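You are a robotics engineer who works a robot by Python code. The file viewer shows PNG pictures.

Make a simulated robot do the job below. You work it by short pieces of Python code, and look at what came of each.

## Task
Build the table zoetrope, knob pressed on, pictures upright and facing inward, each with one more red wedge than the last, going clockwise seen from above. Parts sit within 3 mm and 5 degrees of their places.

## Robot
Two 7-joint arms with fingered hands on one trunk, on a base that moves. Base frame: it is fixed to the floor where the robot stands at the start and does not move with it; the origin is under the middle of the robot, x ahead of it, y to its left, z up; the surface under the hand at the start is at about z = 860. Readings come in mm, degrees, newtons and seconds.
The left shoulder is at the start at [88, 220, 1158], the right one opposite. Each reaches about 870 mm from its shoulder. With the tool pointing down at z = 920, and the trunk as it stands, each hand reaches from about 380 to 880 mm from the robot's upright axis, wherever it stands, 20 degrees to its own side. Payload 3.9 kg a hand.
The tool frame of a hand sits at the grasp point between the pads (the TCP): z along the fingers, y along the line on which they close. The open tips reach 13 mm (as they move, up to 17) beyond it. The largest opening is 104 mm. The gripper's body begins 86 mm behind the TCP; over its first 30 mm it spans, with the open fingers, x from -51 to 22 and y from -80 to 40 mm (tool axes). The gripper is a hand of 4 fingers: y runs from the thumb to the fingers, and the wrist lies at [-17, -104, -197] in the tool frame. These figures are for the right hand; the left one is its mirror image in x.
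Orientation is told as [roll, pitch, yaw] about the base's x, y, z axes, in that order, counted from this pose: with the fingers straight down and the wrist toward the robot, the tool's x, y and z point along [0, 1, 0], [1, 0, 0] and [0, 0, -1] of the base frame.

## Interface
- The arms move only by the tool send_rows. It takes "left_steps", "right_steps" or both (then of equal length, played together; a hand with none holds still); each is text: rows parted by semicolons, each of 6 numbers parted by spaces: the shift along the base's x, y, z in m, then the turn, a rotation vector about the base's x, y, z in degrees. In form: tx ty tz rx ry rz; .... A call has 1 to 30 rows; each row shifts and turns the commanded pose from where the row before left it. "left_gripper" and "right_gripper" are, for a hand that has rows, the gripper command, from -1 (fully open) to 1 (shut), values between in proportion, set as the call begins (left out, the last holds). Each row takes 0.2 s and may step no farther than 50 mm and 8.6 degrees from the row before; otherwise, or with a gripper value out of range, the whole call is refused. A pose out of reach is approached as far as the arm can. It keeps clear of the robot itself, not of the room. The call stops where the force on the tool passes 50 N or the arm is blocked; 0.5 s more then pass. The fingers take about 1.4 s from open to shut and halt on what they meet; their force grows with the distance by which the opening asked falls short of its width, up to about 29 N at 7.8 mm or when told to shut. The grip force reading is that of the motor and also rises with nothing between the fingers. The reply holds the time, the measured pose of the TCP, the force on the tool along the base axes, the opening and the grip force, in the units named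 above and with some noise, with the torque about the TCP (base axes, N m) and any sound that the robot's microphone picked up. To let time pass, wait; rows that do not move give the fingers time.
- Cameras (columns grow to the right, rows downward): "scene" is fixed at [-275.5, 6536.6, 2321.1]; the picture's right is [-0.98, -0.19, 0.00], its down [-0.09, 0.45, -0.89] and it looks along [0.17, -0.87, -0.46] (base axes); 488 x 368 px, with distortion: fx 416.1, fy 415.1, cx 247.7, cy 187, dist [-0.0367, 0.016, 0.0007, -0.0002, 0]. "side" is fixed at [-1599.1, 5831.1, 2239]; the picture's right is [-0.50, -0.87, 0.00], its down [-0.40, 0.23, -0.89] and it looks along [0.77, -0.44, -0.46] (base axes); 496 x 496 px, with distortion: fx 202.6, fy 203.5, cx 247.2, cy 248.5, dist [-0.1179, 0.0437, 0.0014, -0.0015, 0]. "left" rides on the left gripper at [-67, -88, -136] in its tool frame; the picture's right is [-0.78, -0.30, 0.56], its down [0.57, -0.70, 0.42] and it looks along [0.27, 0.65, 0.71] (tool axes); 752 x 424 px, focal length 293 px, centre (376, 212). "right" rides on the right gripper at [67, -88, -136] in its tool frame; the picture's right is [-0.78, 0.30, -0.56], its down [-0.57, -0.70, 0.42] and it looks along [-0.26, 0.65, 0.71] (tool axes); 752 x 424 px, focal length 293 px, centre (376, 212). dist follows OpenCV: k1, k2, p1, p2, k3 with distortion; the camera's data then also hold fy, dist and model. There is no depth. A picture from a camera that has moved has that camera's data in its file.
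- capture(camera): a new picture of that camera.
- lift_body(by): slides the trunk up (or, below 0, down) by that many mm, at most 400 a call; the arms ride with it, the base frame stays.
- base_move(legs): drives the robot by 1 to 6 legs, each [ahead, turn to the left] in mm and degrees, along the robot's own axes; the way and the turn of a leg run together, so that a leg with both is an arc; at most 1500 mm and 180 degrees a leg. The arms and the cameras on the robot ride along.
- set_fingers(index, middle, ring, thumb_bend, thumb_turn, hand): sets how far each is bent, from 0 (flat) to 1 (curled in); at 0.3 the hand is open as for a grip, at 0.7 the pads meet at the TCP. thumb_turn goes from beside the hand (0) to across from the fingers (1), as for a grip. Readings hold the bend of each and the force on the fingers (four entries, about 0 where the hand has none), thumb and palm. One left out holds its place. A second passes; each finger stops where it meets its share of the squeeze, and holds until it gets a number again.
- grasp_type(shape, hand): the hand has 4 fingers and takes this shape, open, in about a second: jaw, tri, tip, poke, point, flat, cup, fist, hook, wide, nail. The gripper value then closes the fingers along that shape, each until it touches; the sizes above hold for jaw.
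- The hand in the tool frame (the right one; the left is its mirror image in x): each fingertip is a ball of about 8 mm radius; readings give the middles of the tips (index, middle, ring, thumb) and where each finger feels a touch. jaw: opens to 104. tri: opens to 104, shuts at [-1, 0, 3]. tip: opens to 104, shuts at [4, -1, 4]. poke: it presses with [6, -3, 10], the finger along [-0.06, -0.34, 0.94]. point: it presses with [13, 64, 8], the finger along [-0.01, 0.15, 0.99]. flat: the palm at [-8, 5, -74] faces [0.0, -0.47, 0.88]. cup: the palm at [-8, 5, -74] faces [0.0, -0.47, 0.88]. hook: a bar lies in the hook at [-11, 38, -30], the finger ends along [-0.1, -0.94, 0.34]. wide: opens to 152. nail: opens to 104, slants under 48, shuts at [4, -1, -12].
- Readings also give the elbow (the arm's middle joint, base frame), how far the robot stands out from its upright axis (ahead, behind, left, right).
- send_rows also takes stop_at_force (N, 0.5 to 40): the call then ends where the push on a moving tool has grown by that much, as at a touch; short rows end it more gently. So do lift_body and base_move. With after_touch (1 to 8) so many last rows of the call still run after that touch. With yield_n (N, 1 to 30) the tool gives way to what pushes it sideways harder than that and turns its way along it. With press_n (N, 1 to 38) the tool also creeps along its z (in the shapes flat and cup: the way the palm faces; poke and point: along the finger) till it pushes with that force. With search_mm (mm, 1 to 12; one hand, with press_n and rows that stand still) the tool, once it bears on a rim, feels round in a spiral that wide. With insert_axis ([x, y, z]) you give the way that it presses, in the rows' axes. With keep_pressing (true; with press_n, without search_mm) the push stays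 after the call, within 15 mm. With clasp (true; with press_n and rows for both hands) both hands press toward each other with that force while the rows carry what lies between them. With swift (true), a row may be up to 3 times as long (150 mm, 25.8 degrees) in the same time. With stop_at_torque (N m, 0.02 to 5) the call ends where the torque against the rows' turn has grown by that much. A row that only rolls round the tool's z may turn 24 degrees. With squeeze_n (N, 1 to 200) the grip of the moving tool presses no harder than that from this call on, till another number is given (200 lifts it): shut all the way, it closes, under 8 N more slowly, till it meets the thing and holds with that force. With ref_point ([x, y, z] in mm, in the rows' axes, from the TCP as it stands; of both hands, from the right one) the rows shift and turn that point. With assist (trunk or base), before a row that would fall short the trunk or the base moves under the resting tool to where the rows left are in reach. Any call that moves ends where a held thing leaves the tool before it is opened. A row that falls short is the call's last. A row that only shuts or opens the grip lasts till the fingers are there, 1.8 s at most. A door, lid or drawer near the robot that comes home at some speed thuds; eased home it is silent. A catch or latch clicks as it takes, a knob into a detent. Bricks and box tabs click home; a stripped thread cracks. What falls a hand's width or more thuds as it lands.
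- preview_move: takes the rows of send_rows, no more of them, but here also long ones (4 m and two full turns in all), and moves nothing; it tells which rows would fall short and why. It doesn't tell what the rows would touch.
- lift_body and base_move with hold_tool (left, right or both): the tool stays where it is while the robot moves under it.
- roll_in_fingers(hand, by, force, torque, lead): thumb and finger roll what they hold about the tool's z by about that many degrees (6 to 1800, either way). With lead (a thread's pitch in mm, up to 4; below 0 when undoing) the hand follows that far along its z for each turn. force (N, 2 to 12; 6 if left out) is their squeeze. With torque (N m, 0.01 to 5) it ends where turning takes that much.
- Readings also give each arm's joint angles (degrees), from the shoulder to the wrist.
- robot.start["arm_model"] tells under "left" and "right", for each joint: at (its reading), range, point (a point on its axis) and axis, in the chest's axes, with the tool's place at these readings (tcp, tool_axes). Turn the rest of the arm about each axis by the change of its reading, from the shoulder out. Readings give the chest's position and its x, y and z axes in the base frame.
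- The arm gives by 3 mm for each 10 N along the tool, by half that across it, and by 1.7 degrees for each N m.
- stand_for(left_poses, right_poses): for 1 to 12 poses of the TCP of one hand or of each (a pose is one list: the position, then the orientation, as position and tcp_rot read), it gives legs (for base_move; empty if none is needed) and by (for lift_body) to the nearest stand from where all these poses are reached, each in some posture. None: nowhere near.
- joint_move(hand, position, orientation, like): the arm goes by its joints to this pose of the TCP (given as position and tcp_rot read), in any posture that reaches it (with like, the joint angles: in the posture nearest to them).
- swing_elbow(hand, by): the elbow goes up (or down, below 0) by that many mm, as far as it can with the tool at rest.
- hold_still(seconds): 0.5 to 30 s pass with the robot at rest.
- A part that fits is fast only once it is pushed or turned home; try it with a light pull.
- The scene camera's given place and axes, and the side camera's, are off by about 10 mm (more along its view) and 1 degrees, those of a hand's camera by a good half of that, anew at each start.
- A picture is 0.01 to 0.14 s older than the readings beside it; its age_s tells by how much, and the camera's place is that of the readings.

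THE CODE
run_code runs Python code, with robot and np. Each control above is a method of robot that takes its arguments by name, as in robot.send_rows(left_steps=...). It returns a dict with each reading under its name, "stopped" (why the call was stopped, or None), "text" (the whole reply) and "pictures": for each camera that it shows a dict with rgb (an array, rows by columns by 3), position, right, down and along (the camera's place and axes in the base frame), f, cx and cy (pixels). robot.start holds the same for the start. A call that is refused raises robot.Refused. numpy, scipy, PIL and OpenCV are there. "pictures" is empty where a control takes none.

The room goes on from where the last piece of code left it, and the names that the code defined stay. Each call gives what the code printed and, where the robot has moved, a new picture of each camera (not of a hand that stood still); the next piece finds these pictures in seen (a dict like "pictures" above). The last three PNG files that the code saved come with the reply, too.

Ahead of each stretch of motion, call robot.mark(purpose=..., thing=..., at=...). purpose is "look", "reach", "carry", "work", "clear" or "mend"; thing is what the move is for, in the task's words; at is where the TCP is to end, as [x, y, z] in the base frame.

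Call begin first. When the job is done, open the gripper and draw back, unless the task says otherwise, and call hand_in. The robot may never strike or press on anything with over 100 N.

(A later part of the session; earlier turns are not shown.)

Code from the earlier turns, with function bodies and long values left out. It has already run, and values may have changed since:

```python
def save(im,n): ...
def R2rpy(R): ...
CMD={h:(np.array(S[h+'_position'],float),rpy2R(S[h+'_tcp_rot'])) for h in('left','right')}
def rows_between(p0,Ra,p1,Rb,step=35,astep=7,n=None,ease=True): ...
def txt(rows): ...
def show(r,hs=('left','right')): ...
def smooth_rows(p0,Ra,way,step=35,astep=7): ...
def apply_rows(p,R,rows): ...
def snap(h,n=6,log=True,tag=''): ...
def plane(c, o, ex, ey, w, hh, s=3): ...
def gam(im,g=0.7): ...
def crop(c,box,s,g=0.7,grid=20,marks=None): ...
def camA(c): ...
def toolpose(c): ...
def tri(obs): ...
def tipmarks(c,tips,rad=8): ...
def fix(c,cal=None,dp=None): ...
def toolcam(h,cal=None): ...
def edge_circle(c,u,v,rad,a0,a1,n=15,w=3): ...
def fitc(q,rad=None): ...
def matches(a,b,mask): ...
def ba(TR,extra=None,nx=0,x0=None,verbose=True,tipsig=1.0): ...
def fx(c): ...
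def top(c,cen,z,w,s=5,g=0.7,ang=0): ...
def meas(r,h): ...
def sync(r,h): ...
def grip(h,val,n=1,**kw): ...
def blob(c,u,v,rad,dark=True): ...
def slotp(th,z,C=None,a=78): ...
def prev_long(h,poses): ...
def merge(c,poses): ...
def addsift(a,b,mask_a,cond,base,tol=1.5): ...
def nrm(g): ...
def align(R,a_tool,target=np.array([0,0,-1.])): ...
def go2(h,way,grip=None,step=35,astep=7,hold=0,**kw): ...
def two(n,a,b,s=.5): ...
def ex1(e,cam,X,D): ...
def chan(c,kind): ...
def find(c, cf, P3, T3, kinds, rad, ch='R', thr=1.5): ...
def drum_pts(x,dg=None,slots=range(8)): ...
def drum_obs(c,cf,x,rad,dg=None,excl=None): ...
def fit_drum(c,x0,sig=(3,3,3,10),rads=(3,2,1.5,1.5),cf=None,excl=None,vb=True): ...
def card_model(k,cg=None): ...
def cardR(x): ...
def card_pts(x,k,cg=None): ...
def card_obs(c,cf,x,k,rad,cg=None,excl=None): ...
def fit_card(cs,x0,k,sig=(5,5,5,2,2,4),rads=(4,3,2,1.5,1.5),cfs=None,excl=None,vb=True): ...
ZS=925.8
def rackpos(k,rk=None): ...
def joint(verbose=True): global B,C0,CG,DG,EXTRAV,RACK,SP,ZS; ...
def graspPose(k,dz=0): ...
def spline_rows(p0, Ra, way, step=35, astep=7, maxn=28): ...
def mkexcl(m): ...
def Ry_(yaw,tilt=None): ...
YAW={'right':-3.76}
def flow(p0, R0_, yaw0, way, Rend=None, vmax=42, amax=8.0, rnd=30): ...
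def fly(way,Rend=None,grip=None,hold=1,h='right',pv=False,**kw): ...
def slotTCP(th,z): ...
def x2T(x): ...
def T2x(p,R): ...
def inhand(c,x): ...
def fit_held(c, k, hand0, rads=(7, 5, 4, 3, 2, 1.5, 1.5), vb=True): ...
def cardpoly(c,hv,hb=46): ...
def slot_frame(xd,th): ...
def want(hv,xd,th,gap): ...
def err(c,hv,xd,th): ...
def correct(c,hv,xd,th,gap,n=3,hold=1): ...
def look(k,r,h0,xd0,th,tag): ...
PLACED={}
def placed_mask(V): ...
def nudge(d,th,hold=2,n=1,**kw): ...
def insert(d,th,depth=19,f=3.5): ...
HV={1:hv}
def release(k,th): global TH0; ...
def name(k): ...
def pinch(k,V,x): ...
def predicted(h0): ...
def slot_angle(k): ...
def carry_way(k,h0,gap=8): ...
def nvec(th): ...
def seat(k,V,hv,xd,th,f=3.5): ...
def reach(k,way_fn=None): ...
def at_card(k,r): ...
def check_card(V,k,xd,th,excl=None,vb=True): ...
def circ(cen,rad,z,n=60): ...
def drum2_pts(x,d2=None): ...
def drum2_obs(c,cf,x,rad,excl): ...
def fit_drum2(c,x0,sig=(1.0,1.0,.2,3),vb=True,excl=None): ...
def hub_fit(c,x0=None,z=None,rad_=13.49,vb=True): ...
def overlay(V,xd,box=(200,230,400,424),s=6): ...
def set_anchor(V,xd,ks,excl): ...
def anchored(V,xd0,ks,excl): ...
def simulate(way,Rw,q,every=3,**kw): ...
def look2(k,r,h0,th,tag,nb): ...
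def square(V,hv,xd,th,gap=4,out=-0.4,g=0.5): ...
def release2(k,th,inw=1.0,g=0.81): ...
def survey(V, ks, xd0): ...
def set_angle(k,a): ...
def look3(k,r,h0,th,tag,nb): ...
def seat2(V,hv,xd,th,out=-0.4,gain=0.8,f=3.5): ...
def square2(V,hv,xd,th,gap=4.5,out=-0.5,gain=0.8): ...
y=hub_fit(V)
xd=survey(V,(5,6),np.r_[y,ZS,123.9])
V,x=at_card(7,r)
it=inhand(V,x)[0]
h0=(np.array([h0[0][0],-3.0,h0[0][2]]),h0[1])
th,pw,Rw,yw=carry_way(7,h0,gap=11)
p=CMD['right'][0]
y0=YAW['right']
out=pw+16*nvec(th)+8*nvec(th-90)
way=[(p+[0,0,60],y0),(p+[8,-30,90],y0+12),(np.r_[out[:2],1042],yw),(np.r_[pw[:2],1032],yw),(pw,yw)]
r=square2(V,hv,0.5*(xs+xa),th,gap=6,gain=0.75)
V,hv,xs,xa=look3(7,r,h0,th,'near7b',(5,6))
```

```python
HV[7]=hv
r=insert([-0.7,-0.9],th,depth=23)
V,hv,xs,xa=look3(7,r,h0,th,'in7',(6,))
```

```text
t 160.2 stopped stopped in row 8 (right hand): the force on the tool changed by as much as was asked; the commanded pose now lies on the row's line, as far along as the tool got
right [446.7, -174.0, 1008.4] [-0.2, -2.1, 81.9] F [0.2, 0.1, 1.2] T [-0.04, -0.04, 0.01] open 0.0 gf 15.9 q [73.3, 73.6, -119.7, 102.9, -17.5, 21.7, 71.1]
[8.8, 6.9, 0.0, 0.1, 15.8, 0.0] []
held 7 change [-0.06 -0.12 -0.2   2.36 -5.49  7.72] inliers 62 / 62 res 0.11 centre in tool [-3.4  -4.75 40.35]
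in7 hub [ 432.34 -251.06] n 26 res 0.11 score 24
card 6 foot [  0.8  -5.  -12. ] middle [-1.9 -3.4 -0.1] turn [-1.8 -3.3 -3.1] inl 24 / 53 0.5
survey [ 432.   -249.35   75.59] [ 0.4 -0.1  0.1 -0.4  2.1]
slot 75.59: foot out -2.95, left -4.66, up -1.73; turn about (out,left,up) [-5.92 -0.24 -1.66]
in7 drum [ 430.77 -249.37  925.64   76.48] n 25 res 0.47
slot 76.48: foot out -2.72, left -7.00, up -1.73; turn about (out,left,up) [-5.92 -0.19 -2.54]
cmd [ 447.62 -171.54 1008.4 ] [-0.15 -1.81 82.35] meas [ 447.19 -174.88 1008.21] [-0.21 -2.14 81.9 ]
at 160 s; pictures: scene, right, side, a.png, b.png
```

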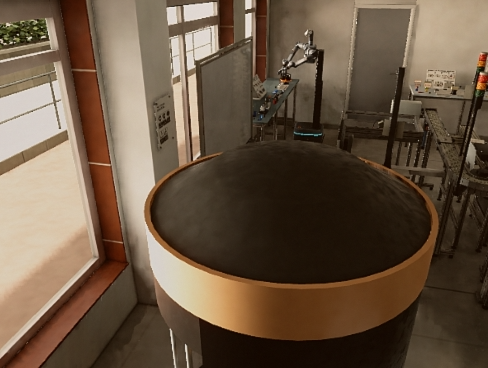

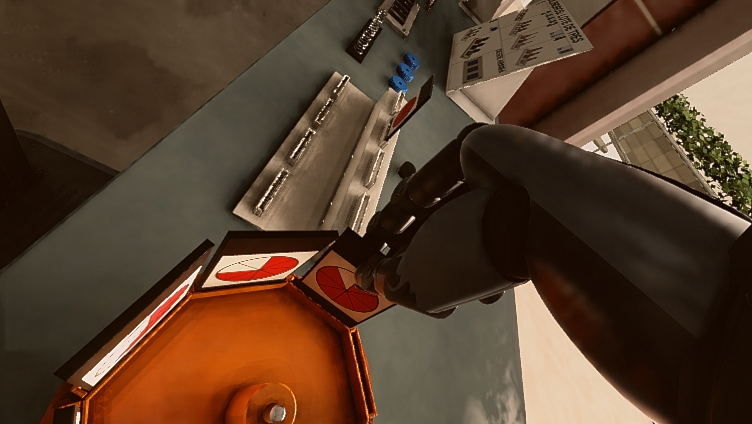

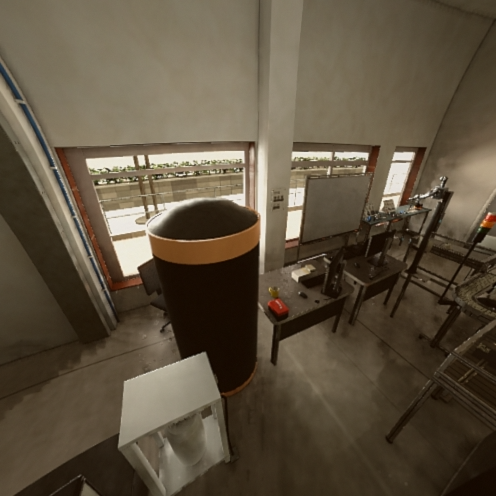

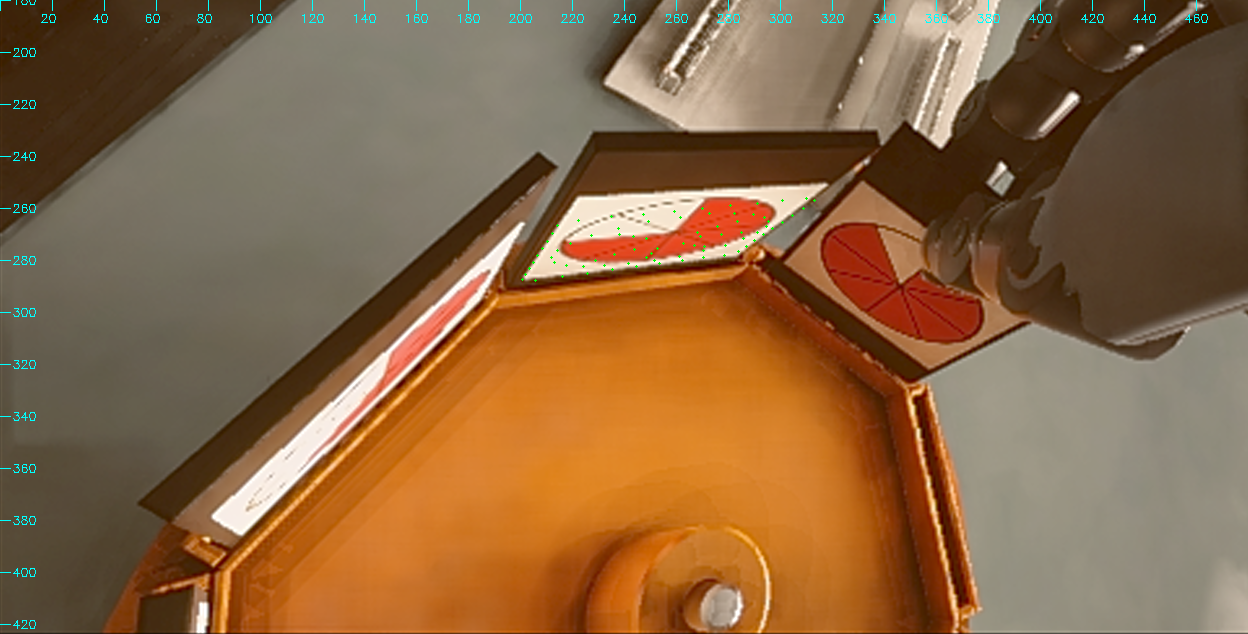

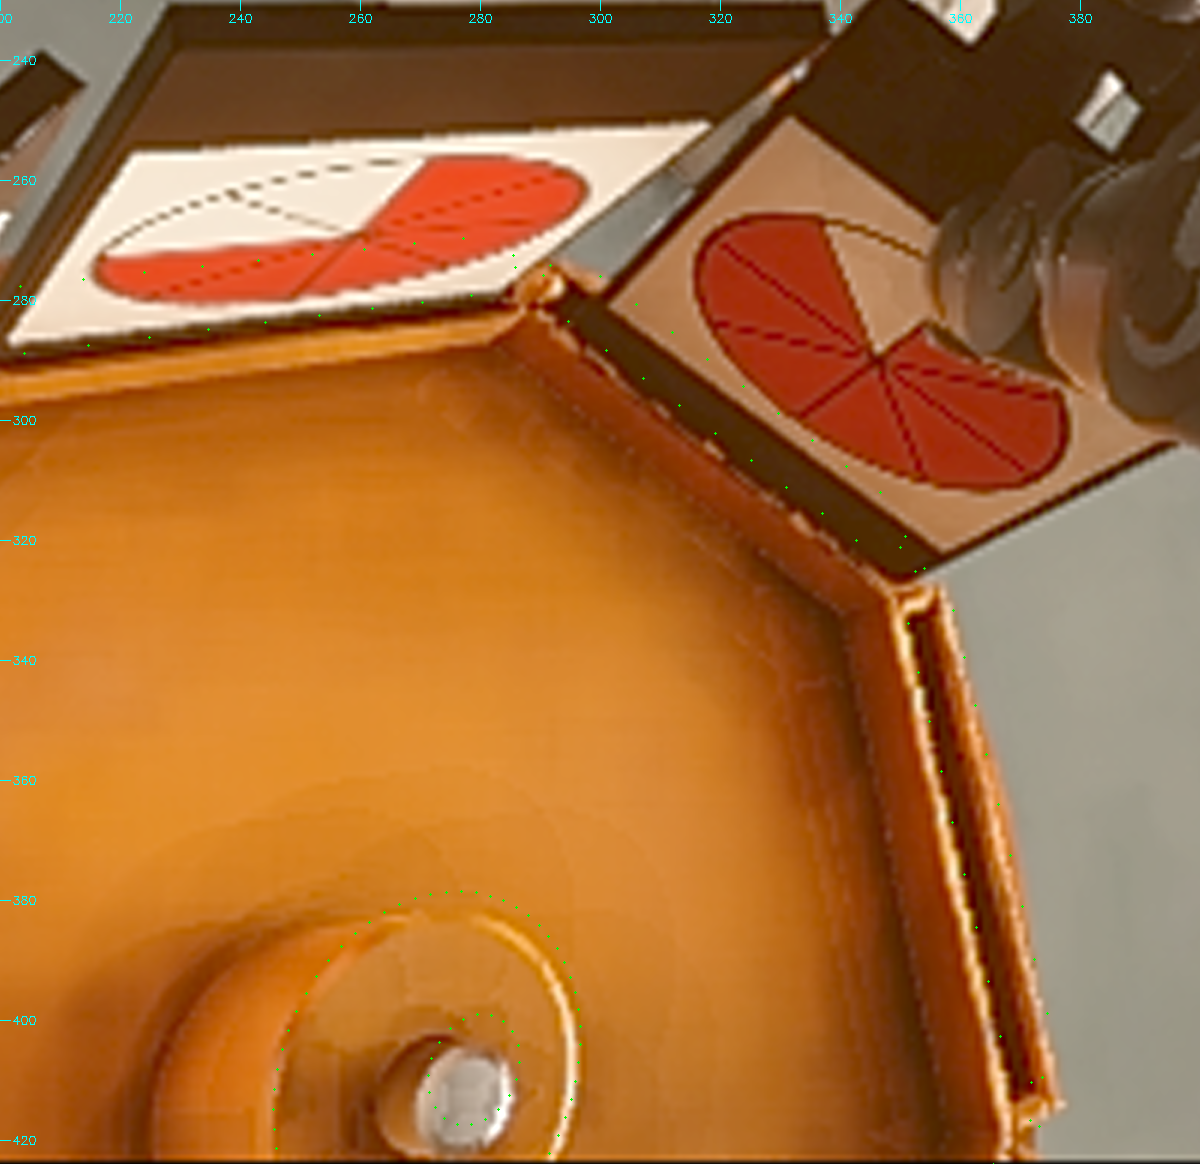

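```python
best=None
for a in(73.5,74.5,75.5):
    set_angle(7,a); V['dexcl']=mkexcl(np.maximum(cardpoly(V,hv),placed_mask(V)))
    y=hub_fit(V); xs=survey(V,(5,6),np.r_[y,ZS,a]); xa=fit_drum(V,xs,sig=(.5,.5,.2,1),excl=V['dexcl'])
err(V,hv,xs,a); err(V,hv,xa,a)
p,R=toolpose(V); t,Q=hv
o6,R6_,_=slot_frame(xs,PLACED[6]); x6=check_card(V,6,xs,PLACED[6],V['cexcl'])
e6=np.array([x6[:3]+cardR(x6)@[i,-27.2,z] for i in(0,4) for z in np.linspace(-44,51,20)]); e7=np.array([p+R@(t+Q@[i,27.2,z]) for i in(0,4) for z in np.linspace(-44,51,40)])
print('gap to card 6',np.linalg.norm(e6[:,None]-e7[None],axis=2).min().round(1))
save(overlay(V,0.5*(xs+xa)),'b.png')
```

```text
in7 hub [ 432.34 -251.06] n 26 res 0.11 score 24
card 5 foot [ -0.    3.  -11.2] middle [-0.2  1.1  0.8] turn [ 2.3 -0.2  1.5] inl 44 / 64 0.33
card 6 foot [ -0.6   2.9 -10.7] middle [-0.1  2.1  1.3] turn [1.  0.5 1.2] inl 71 / 75 0.14
survey [ 431.51 -251.28   75.07] [ 0.2  0.7 -0.1  0.1 -0.1 -0.6 -1.  -0.3]
in7 drum [ 432.67 -252.45  925.52   74.98] n 43 res 0.26
in7 hub [ 432.34 -251.06] n 26 res 0.11 score 24
card 5 foot [ -0.1   1.1 -10.3] middle [-0.3  0.2  1.7] turn [ 1.1 -0.3  0.4] inl 46 / 67 0.29
card 6 foot [ -0.5   1.6 -10.7] middle [-0.1  0.7  1.3] turn [1.  0.5 0.2] inl 71 / 75 0.14
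survey [ 431.57 -251.21   74.98] [ 0.1  0.1 -0.1  0.   0.3 -0.4 -1.  -0.2]
in7 drum [ 432.7  -252.33  925.39   74.9 ] n 47 res 0.24
in7 hub [ 432.34 -251.06] n 26 res 0.11 score 24
card 5 foot [ -0.1  -0.3 -10.3] middle [-0.3 -1.2  1.7] turn [ 1.1 -0.3 -0.6] inl 46 / 67 0.29
card 6 foot [ -0.6   0.2 -10.6] middle [-0.2 -0.6  1.4] turn [ 1.   0.5 -0.8] inl 71 / 75 0.14
survey [ 431.57 -251.23   74.98] [ 0.1  0.1 -0.1 -0.   0.3 -0.4 -1.  -0.2]
in7 drum [ 432.67 -252.46  925.54   74.84] n 46 res 0.25
slot 74.98: foot out -0.97, left -3.78, up -1.73; turn about (out,left,up) [-5.92 -0.27 -1.05]
slot 74.84: foot out -0.06, left -2.21, up -1.73; turn about (out,left,up) [-5.92 -0.28 -0.91]
card 6 foot [ -0.8   0.2 -10.6] middle [-0.4 -0.7  1.4] turn [ 1.   0.5 -0.3] inl 71 / 75 0.14
gap to card 6 2.0
at 160 s; pictures: a.png, b.png
```

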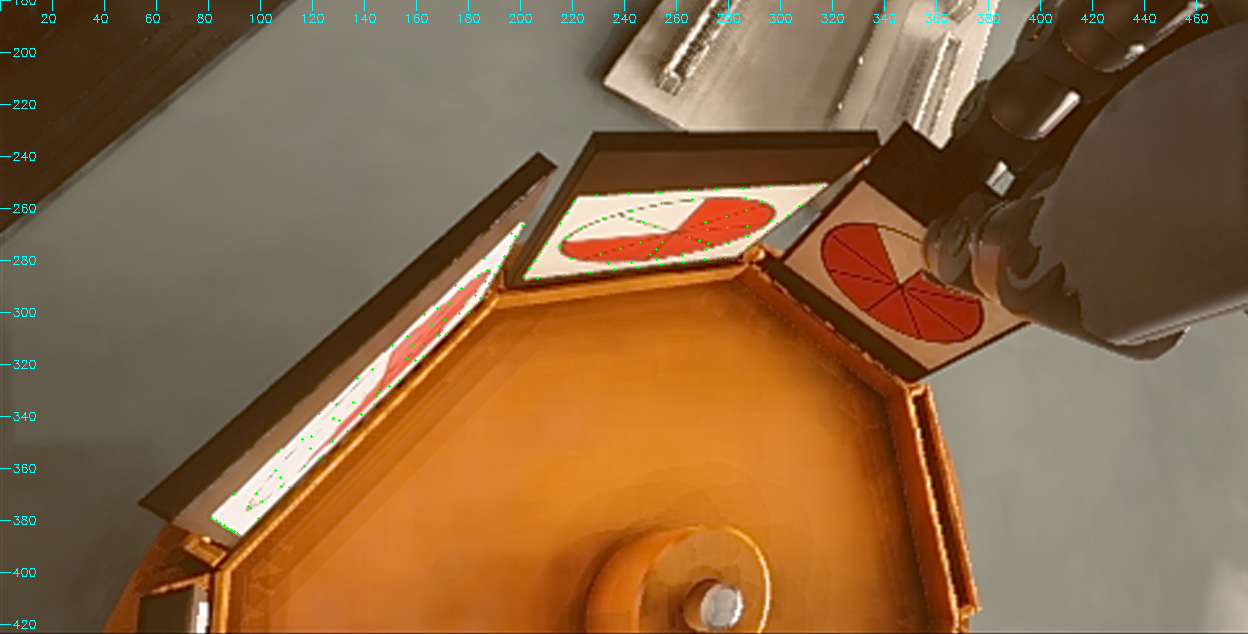

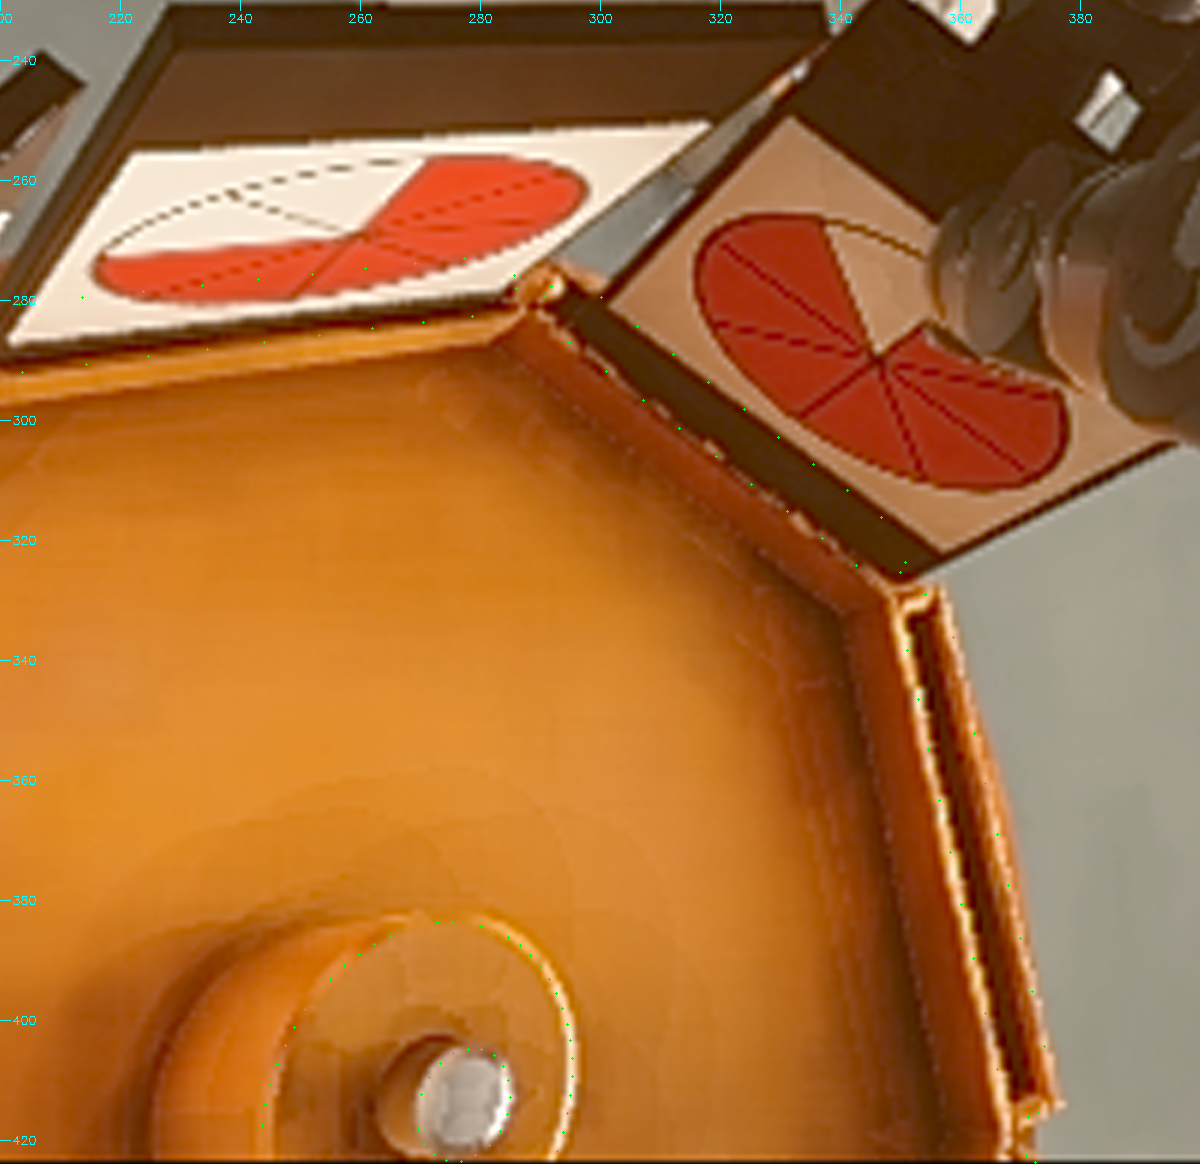

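```python
th=75.0; set_angle(7,th); xd=xs.copy()
robot.mark(purpose='mend',thing=name(7),at=[float(v) for v in want(hv,xd,th,-12)[0].round()])
p,R=toolpose(V); pw,Rw,a=want(hv,xd,th,6.5); pw=pw+0.7*nvec(th+90)-0.4*nvec(th); pc,Rc=CMD['right']
up_=np.array([0,0,8.])-1.5*nvec(th+90)
rows=rows_between(pc,Rc,pc+up_,Rc,n=2)+rows_between(pc+up_,Rc,pc+(pw-p),Rw@R.T@Rc,n=4)+[np.zeros(6)]*3
r=robot.send_rows(right_steps=txt(rows)); CMD['right']=apply_rows(pc,Rc,rows); show(r,('right',)); print(r['right_finger forces'])
h0b=hv
V,hv,xs,xa=look3(7,r,h0b,th,'near7c',(5,6))
```

```text
t 162.1 stopped None
right [450.4, -174.5, 1016.1] [5.8, -2.4, 83.3] F [-0.4, 0.7, 0.3] T [0.0, -0.02, -0.01] open 0.0 gf 16.2 q [76.4, 70.7, -121.6, 97.8, -16.0, 30.5, 74.6]
[9.0, 6.3, 0.1, 0.0, 15.3, 0.0]
held 7 change [ 0.01 -0.06  0.08 -0.31  4.23 -1.44] inliers 62 / 63 res 0.11 centre in tool [-0.76 -4.59 40.54]
near7c hub [ 431.19 -250.43] n 34 res 0.24 score 26
card 5 foot [ -0.7   0.4 -10.7] middle [-0.2  1.1  1.3] turn [-0.9  0.7  0.8] inl 58 / 69 0.19
card 6 foot [ -0.4   0.9 -10. ] middle [-0.4  1.6  2. ] turn [-0.8  0.   0.3] inl 70 / 75 0.15
survey [ 431.11 -250.1    75.59] [-0.2 -0.2  0.3  0.2  0.4 -0.5 -0.1  0.4]
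slot 75.59: foot out -1.85, left 5.78, up 6.00; turn about (out,left,up) [4.15 0.36 1.55]
near7c drum [ 432.57 -250.56  925.88   75.67] n 53 res 0.39
slot 75.67: foot out -1.76, left 7.20, up 6.00; turn about (out,left,up) [4.15 0.36 1.47]
cmd [ 451.94 -171.77 1017.05] [ 5.75 -2.35 83.18] meas [ 450.81 -174.7  1016.16] [ 5.7  -2.37 83.28]
at 162 s; pictures: scene, right, side, a.png, b.png
```

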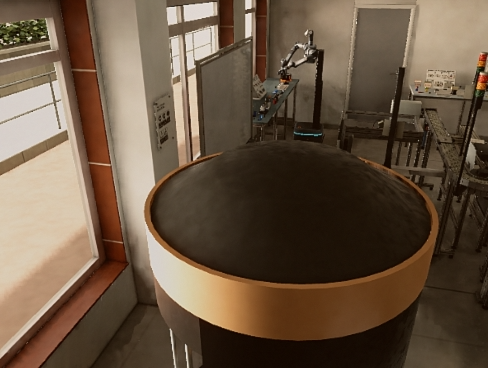

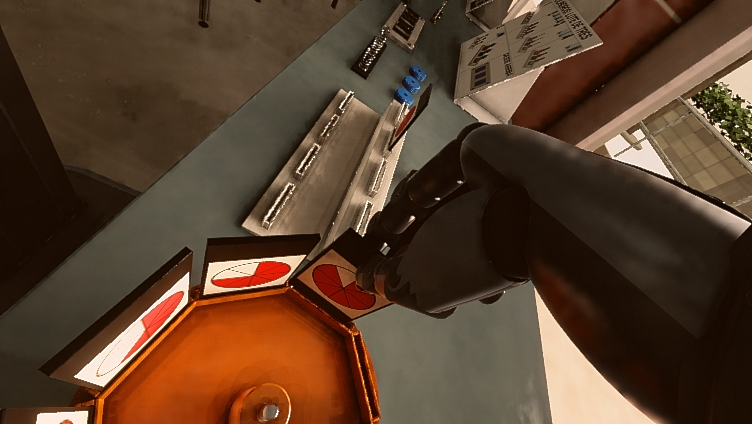

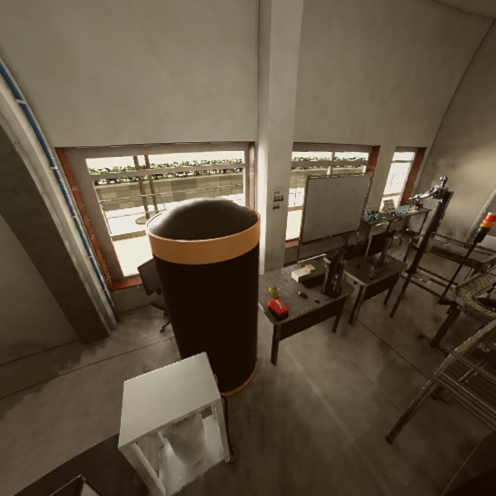

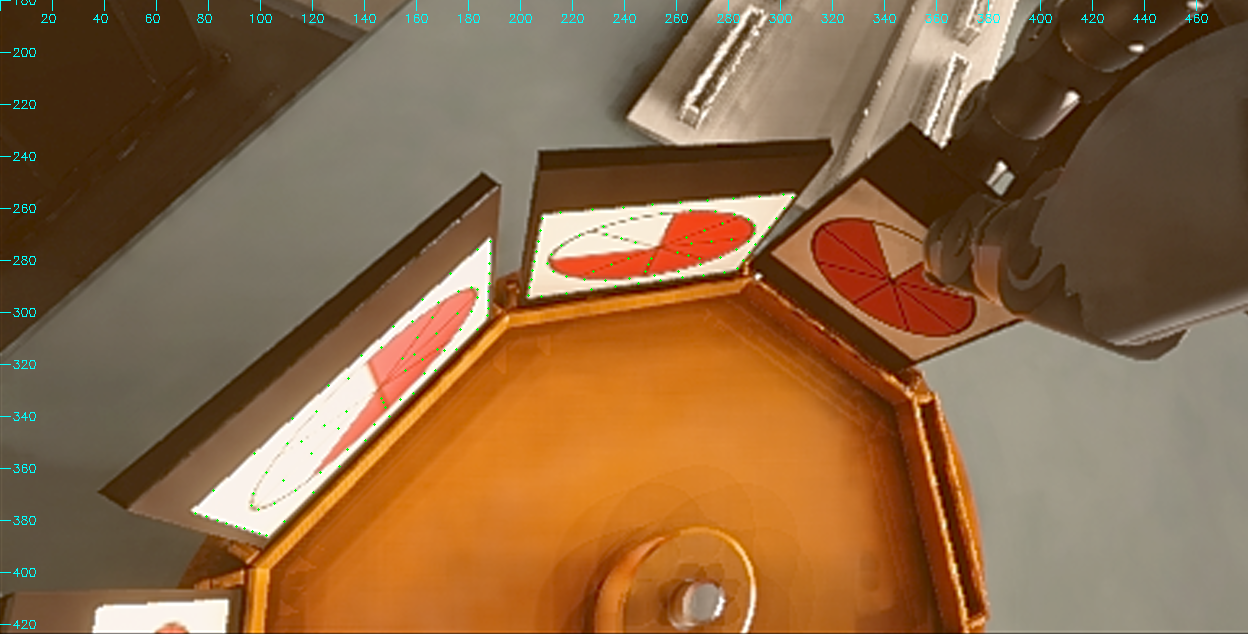

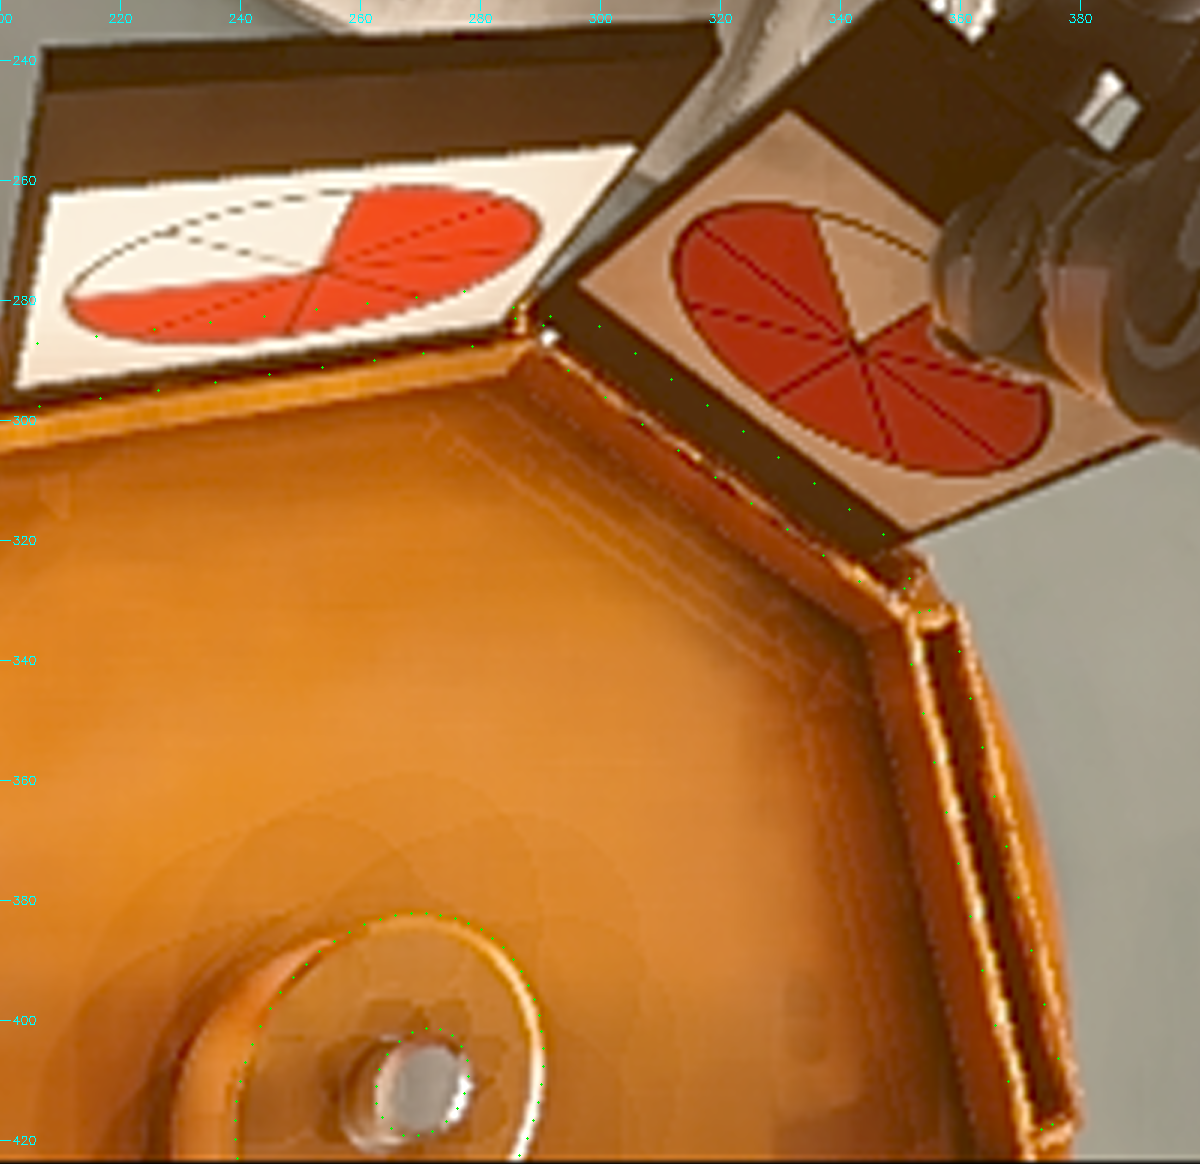

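```python
def square3(V,hv,xd,th,gap=5,out=-0.6,left=0.7,gain=0.9):
    p,R=toolpose(V); e,rot=err(V,hv,xd,th); pw,Rw,a=want(hv,xd,th,gap); pc,Rc=CMD['right']
    pw=pw+out*nvec(th)+left*nvec(th+90)-(1-gain)*((out-e[0])*nvec(th)+(left-e[1])*nvec(th+90))
    rows=rows_between(pc,Rc,pc+(pw-p),Rw@R.T@Rc,n=3)+[np.zeros(6)]*2
    r=robot.send_rows(right_steps=txt(rows)); CMD['right']=apply_rows(pc,Rc,rows); show(r,('right',)); print(r['right_finger forces']); YAW['right']=th+((R2rpy(CMD['right'][1])[2]-th+180)%360-180); return r
th=75.6; set_angle(7,th); h0b=hv
r=square3(V,hv,xs,th,gap=4.5)
V,hv,xs,xa=look3(7,r,h0b,th,'near7d',(5,6))
```

```text
slot 75.59: foot out -1.85, left 5.78, up 6.00; turn about (out,left,up) [4.15 0.36 1.55]
t 163.2 stopped None
right [448.7, -172.5, 1015.8] [1.9, -2.4, 81.5] F [0.1, -0.4, 0.2] T [-0.01, 0.01, -0.01] open 0.0 gf 16.1 q [74.8, 73.2, -120.4, 101.8, -17.0, 24.4, 73.1]
[8.8, 6.1, 0.0, 0.0, 14.9, 0.0]
held 7 change [-0.12  0.11  0.1   0.49  1.31 -1.6 ] inliers 63 / 63 res 0.1 centre in tool [-0.14 -4.81 40.59]
near7d hub [ 431.48 -250.44] n 28 res 0.16 score 25
card 5 foot [ -0.6  -0.4 -10.1] middle [-0.1  0.3  1.9] turn [-0.8  0.6  0.1] inl 56 / 64 0.21
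card 6 foot [-0.2  0.  -9.5] middle [-0.3  0.8  2.5] turn [-0.9 -0.1 -0.3] inl 72 / 74 0.13
survey [ 431.32 -250.     75.58] [-0.2 -0.   0.1  0.4  0.3 -0.5 -0.2  0.5]
slot 75.58: foot out -1.48, left 3.43, up 5.06; turn about (out,left,up) [1.59 0.4  1.34]
near7d drum [ 432.97 -250.62  926.18   75.77] n 54 res 0.35
slot 75.77: foot out -1.28, left 4.93, up 5.06; turn about (out,left,up) [1.59 0.4  1.15]
cmd [ 450.58 -170.9  1015.78] [ 1.58 -2.21 81.79] meas [ 449.54 -173.98 1015.49] [ 1.91 -2.43 81.55]
at 163 s; pictures: scene, right, side, a.png, b.png
```

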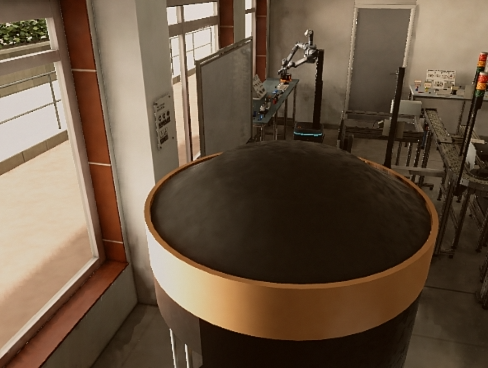

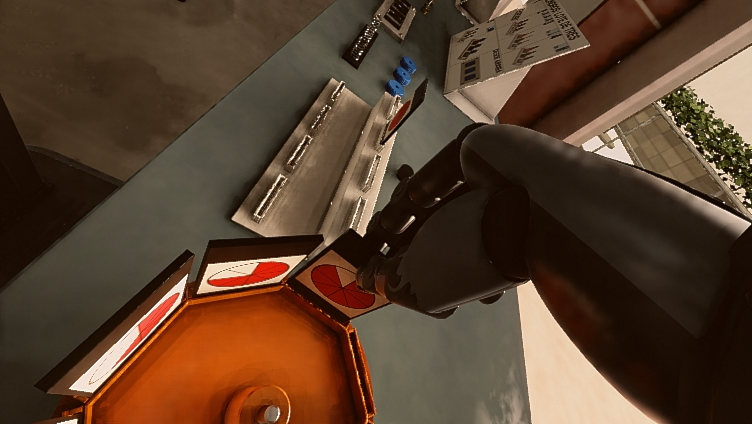

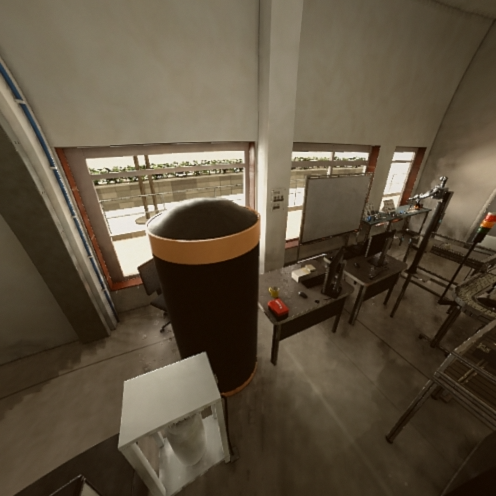

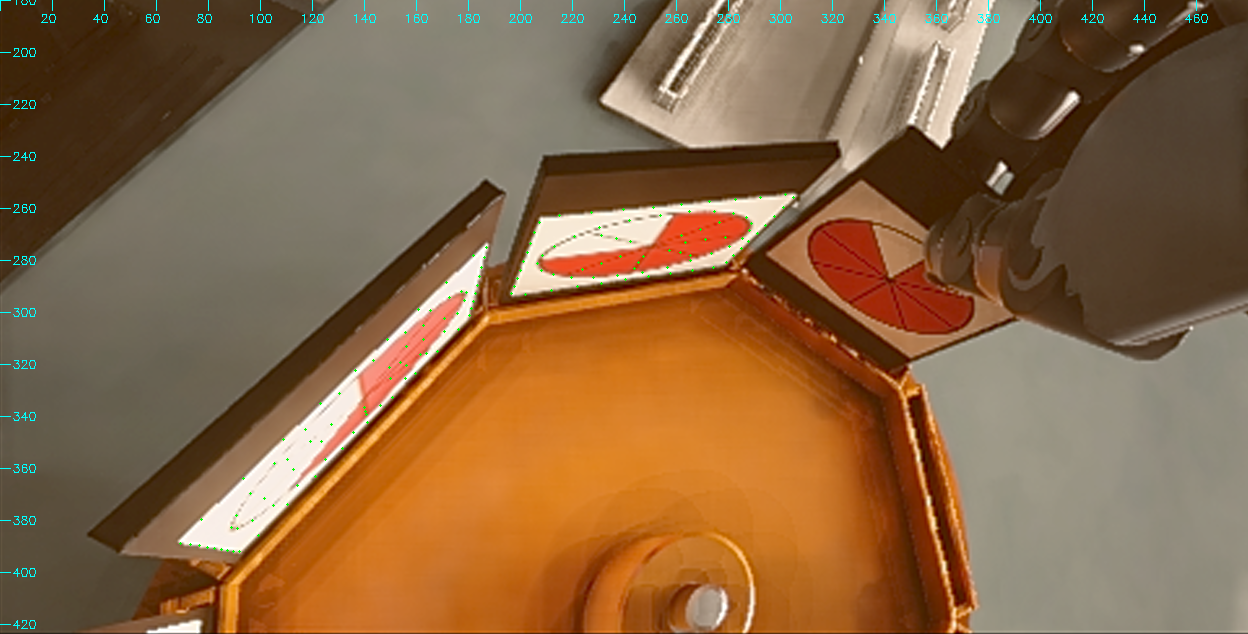

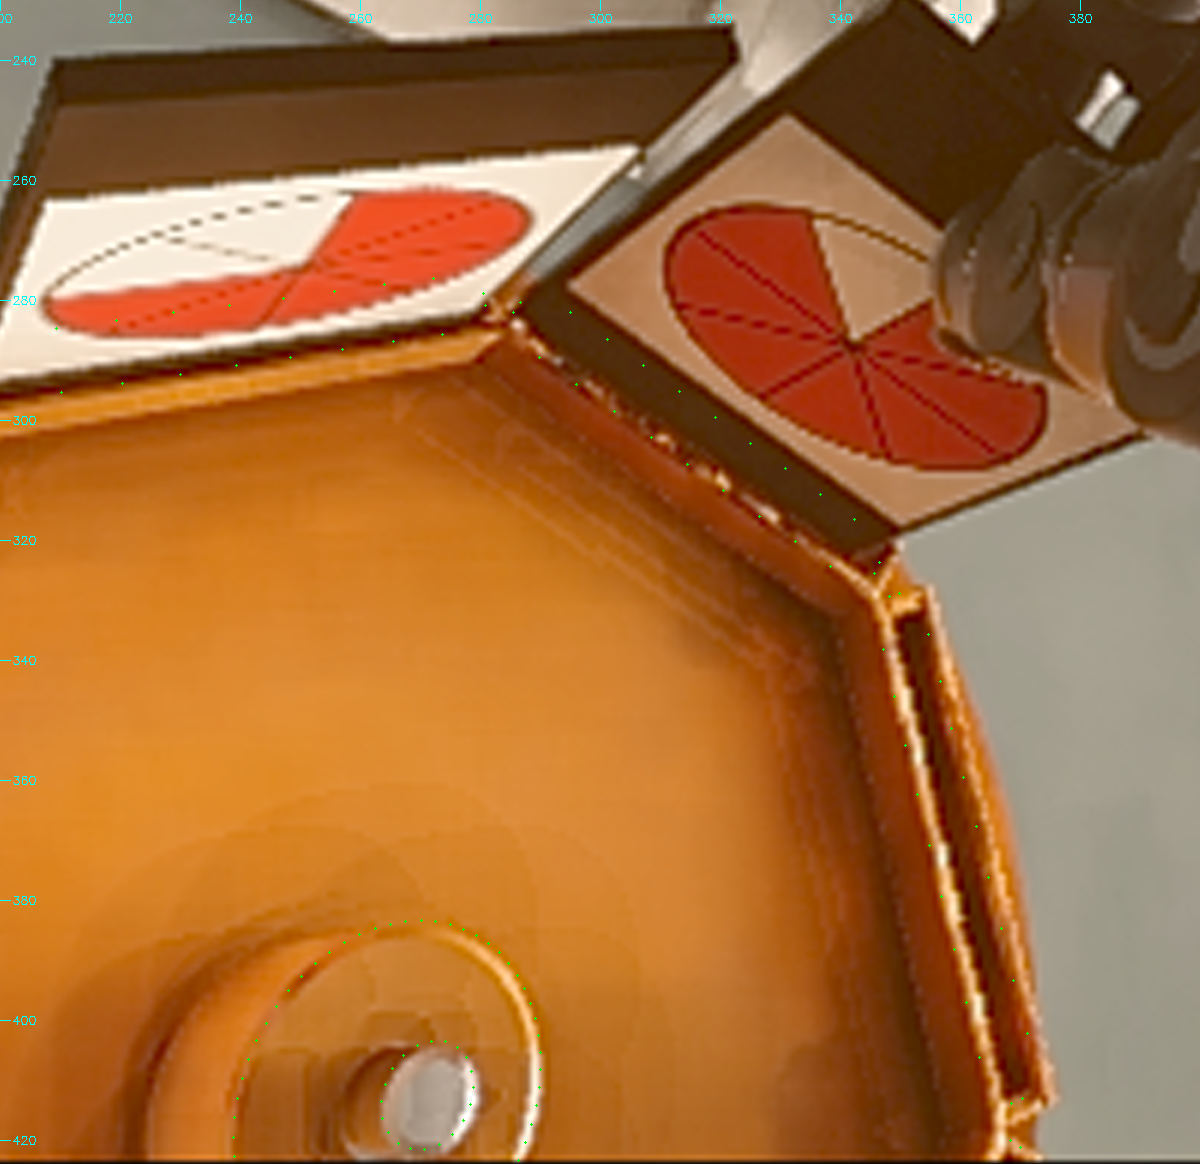

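```python
h0b=hv
r=robot.hold_still(seconds=1.5); show(r,('right',)); print(r['right_finger forces'])
V,hv,xs,xa=look3(7,r,h0b,th,'near7e',(5,6))
```

```text
t 164.7 stopped None
right [448.8, -172.4, 1015.8] [1.9, -2.2, 81.7] F [-0.8, -0.7, 0.8] T [0.0, -0.01, 0.02] open 0.0 gf 16.2 q [74.9, 73.2, -120.4, 101.8, -17.0, 24.4, 73.1]
[8.8, 6.0, 0.0, 0.1, 15.0, 0.1]
held 7 change [-0.03  0.05  0.09  0.02  0.    0.01] inliers 63 / 63 res 0.1 centre in tool [-0.17 -4.76 40.68]
near7e hub [ 431.41 -250.35] n 29 res 0.13 score 26
card 5 foot [ -0.6  -0.4 -10.2] middle [-0.1  0.3  1.8] turn [-0.8  0.6  0.1] inl 50 / 64 0.22
card 6 foot [-0.2  0.1 -9.7] middle [-0.3  0.8  2.3] turn [-0.7 -0.1 -0.3] inl 72 / 74 0.13
survey [ 431.23 -249.94   75.61] [-0.2 -0.   0.1  0.4  0.3 -0.6 -0.2  0.5]
slot 75.61: foot out -1.37, left 3.21, up 4.96; turn about (out,left,up) [1.61 0.43 1.32]
near7e drum [ 432.91 -250.46  925.99   75.71] n 53 res 0.39
slot 75.71: foot out -1.27, left 4.83, up 4.96; turn about (out,left,up) [1.61 0.43 1.22]
cmd [ 450.58 -170.9  1015.78] [ 1.58 -2.21 81.79] meas [ 449.66 -173.87 1015.48] [ 1.93 -2.43 81.56]
at 165 s; pictures: scene, side, a.png, b.png
```

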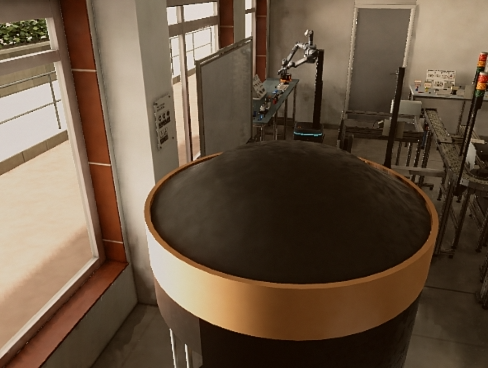

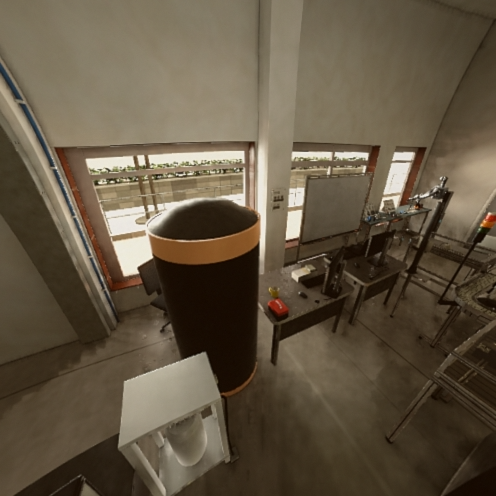

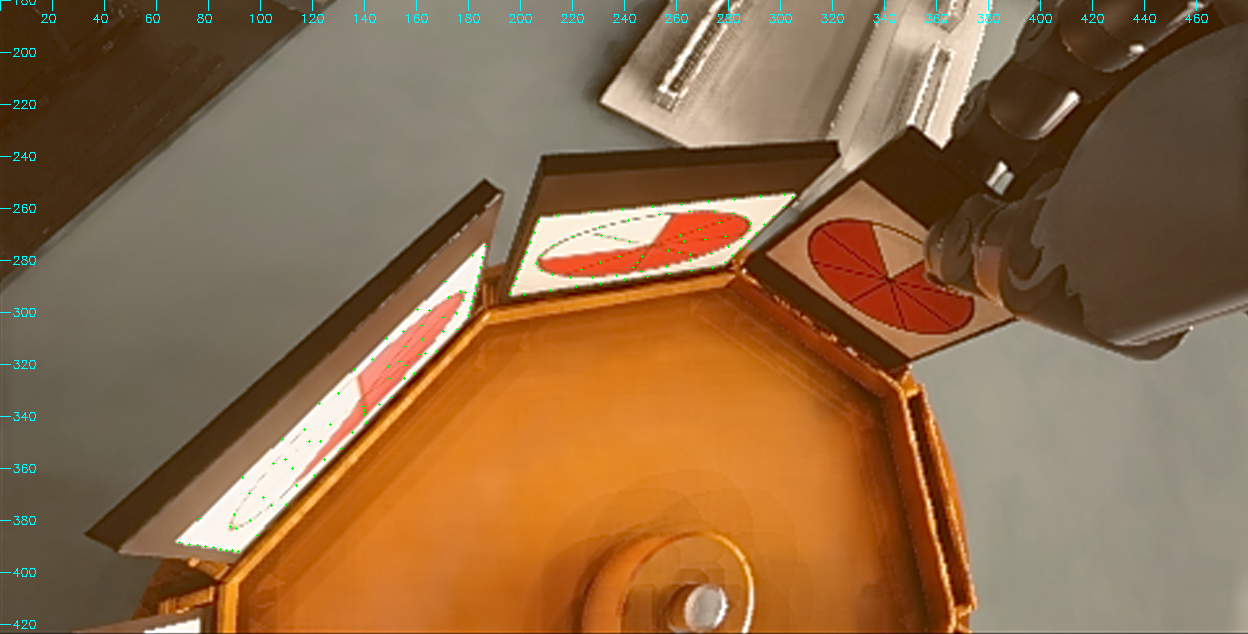

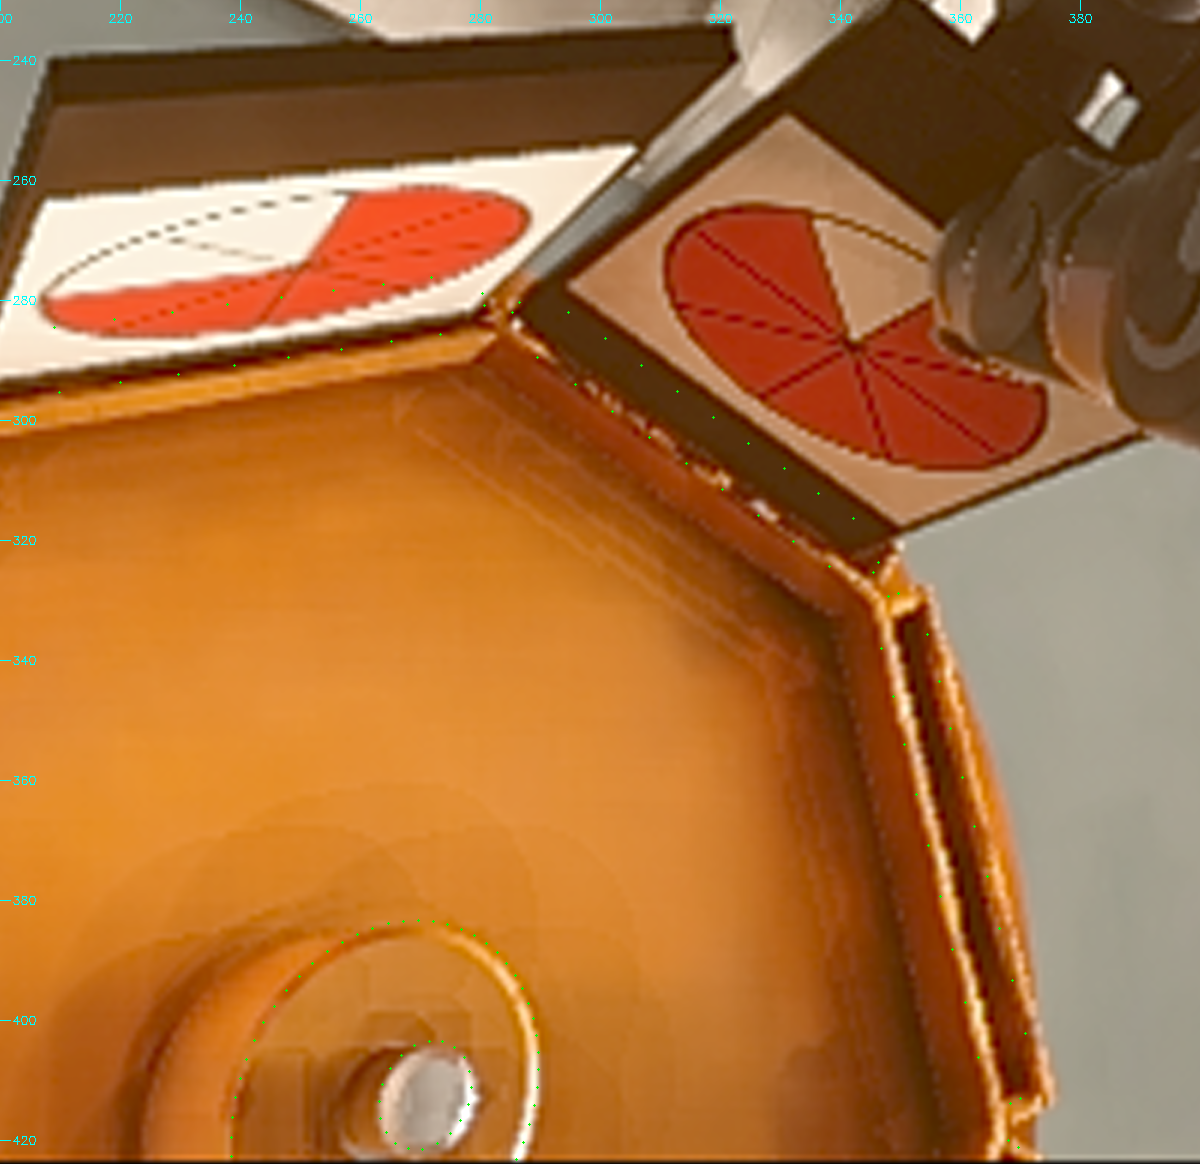

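```python
r=square3(V,hv,xs,th,gap=4.2,gain=0.9)
V,hv,xs,xa=look3(7,r,h0b,th,'near7f',(5,6))
```

```text
slot 75.61: foot out -1.37, left 3.21, up 4.96; turn about (out,left,up) [1.61 0.43 1.32]
t 165.8 stopped None
right [450.1, -173.0, 1014.6] [-0.1, -2.5, 80.4] F [0.4, 0.0, 0.5] T [-0.01, 0.0, 0.03] open 0.0 gf 16.5 q [73.7, 74.3, -119.5, 103.6, -17.3, 21.3, 72.2]
[8.9, 6.0, 0.0, 0.0, 14.9, 0.0]
held 7 change [-0.02  0.04  0.07  0.03  0.03 -0.02] inliers 63 / 63 res 0.1 centre in tool [-0.14 -4.78 40.66]
near7f hub [ 431.72 -250.69] n 27 res 0.15 score 24
card 5 foot [ -0.6  -0.5 -10.9] middle [0.  0.1 1.1] turn [-0.8  0.8  0.1] inl 50 / 65 0.25
card 6 foot [-0.2  0.1 -9.9] middle [-0.2  0.7  2. ] turn [-0.7 -0.  -0.4] inl 69 / 73 0.15
survey [ 431.57 -250.22   75.59] [-0.3 -0.1  0.2  0.4  0.4 -0.6 -0.2  0.6]
slot 75.59: foot out -0.14, left 0.38, up 4.16; turn about (out,left,up) [-0.34  0.16  0.13]
near7f drum [ 433.09 -250.99  926.35   75.73] n 56 res 0.35
slot 75.73: foot out 0.22, left 1.85, up 4.16; turn about (out,left,up) [-0.34  0.16 -0.01]
cmd [ 450.51 -170.85 1015.06] [-0.06 -2.48 80.54] meas [ 450.2  -173.37 1014.69] [-0.07 -2.53 80.42]
at 166 s; pictures: scene, side, a.png, b.png
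```

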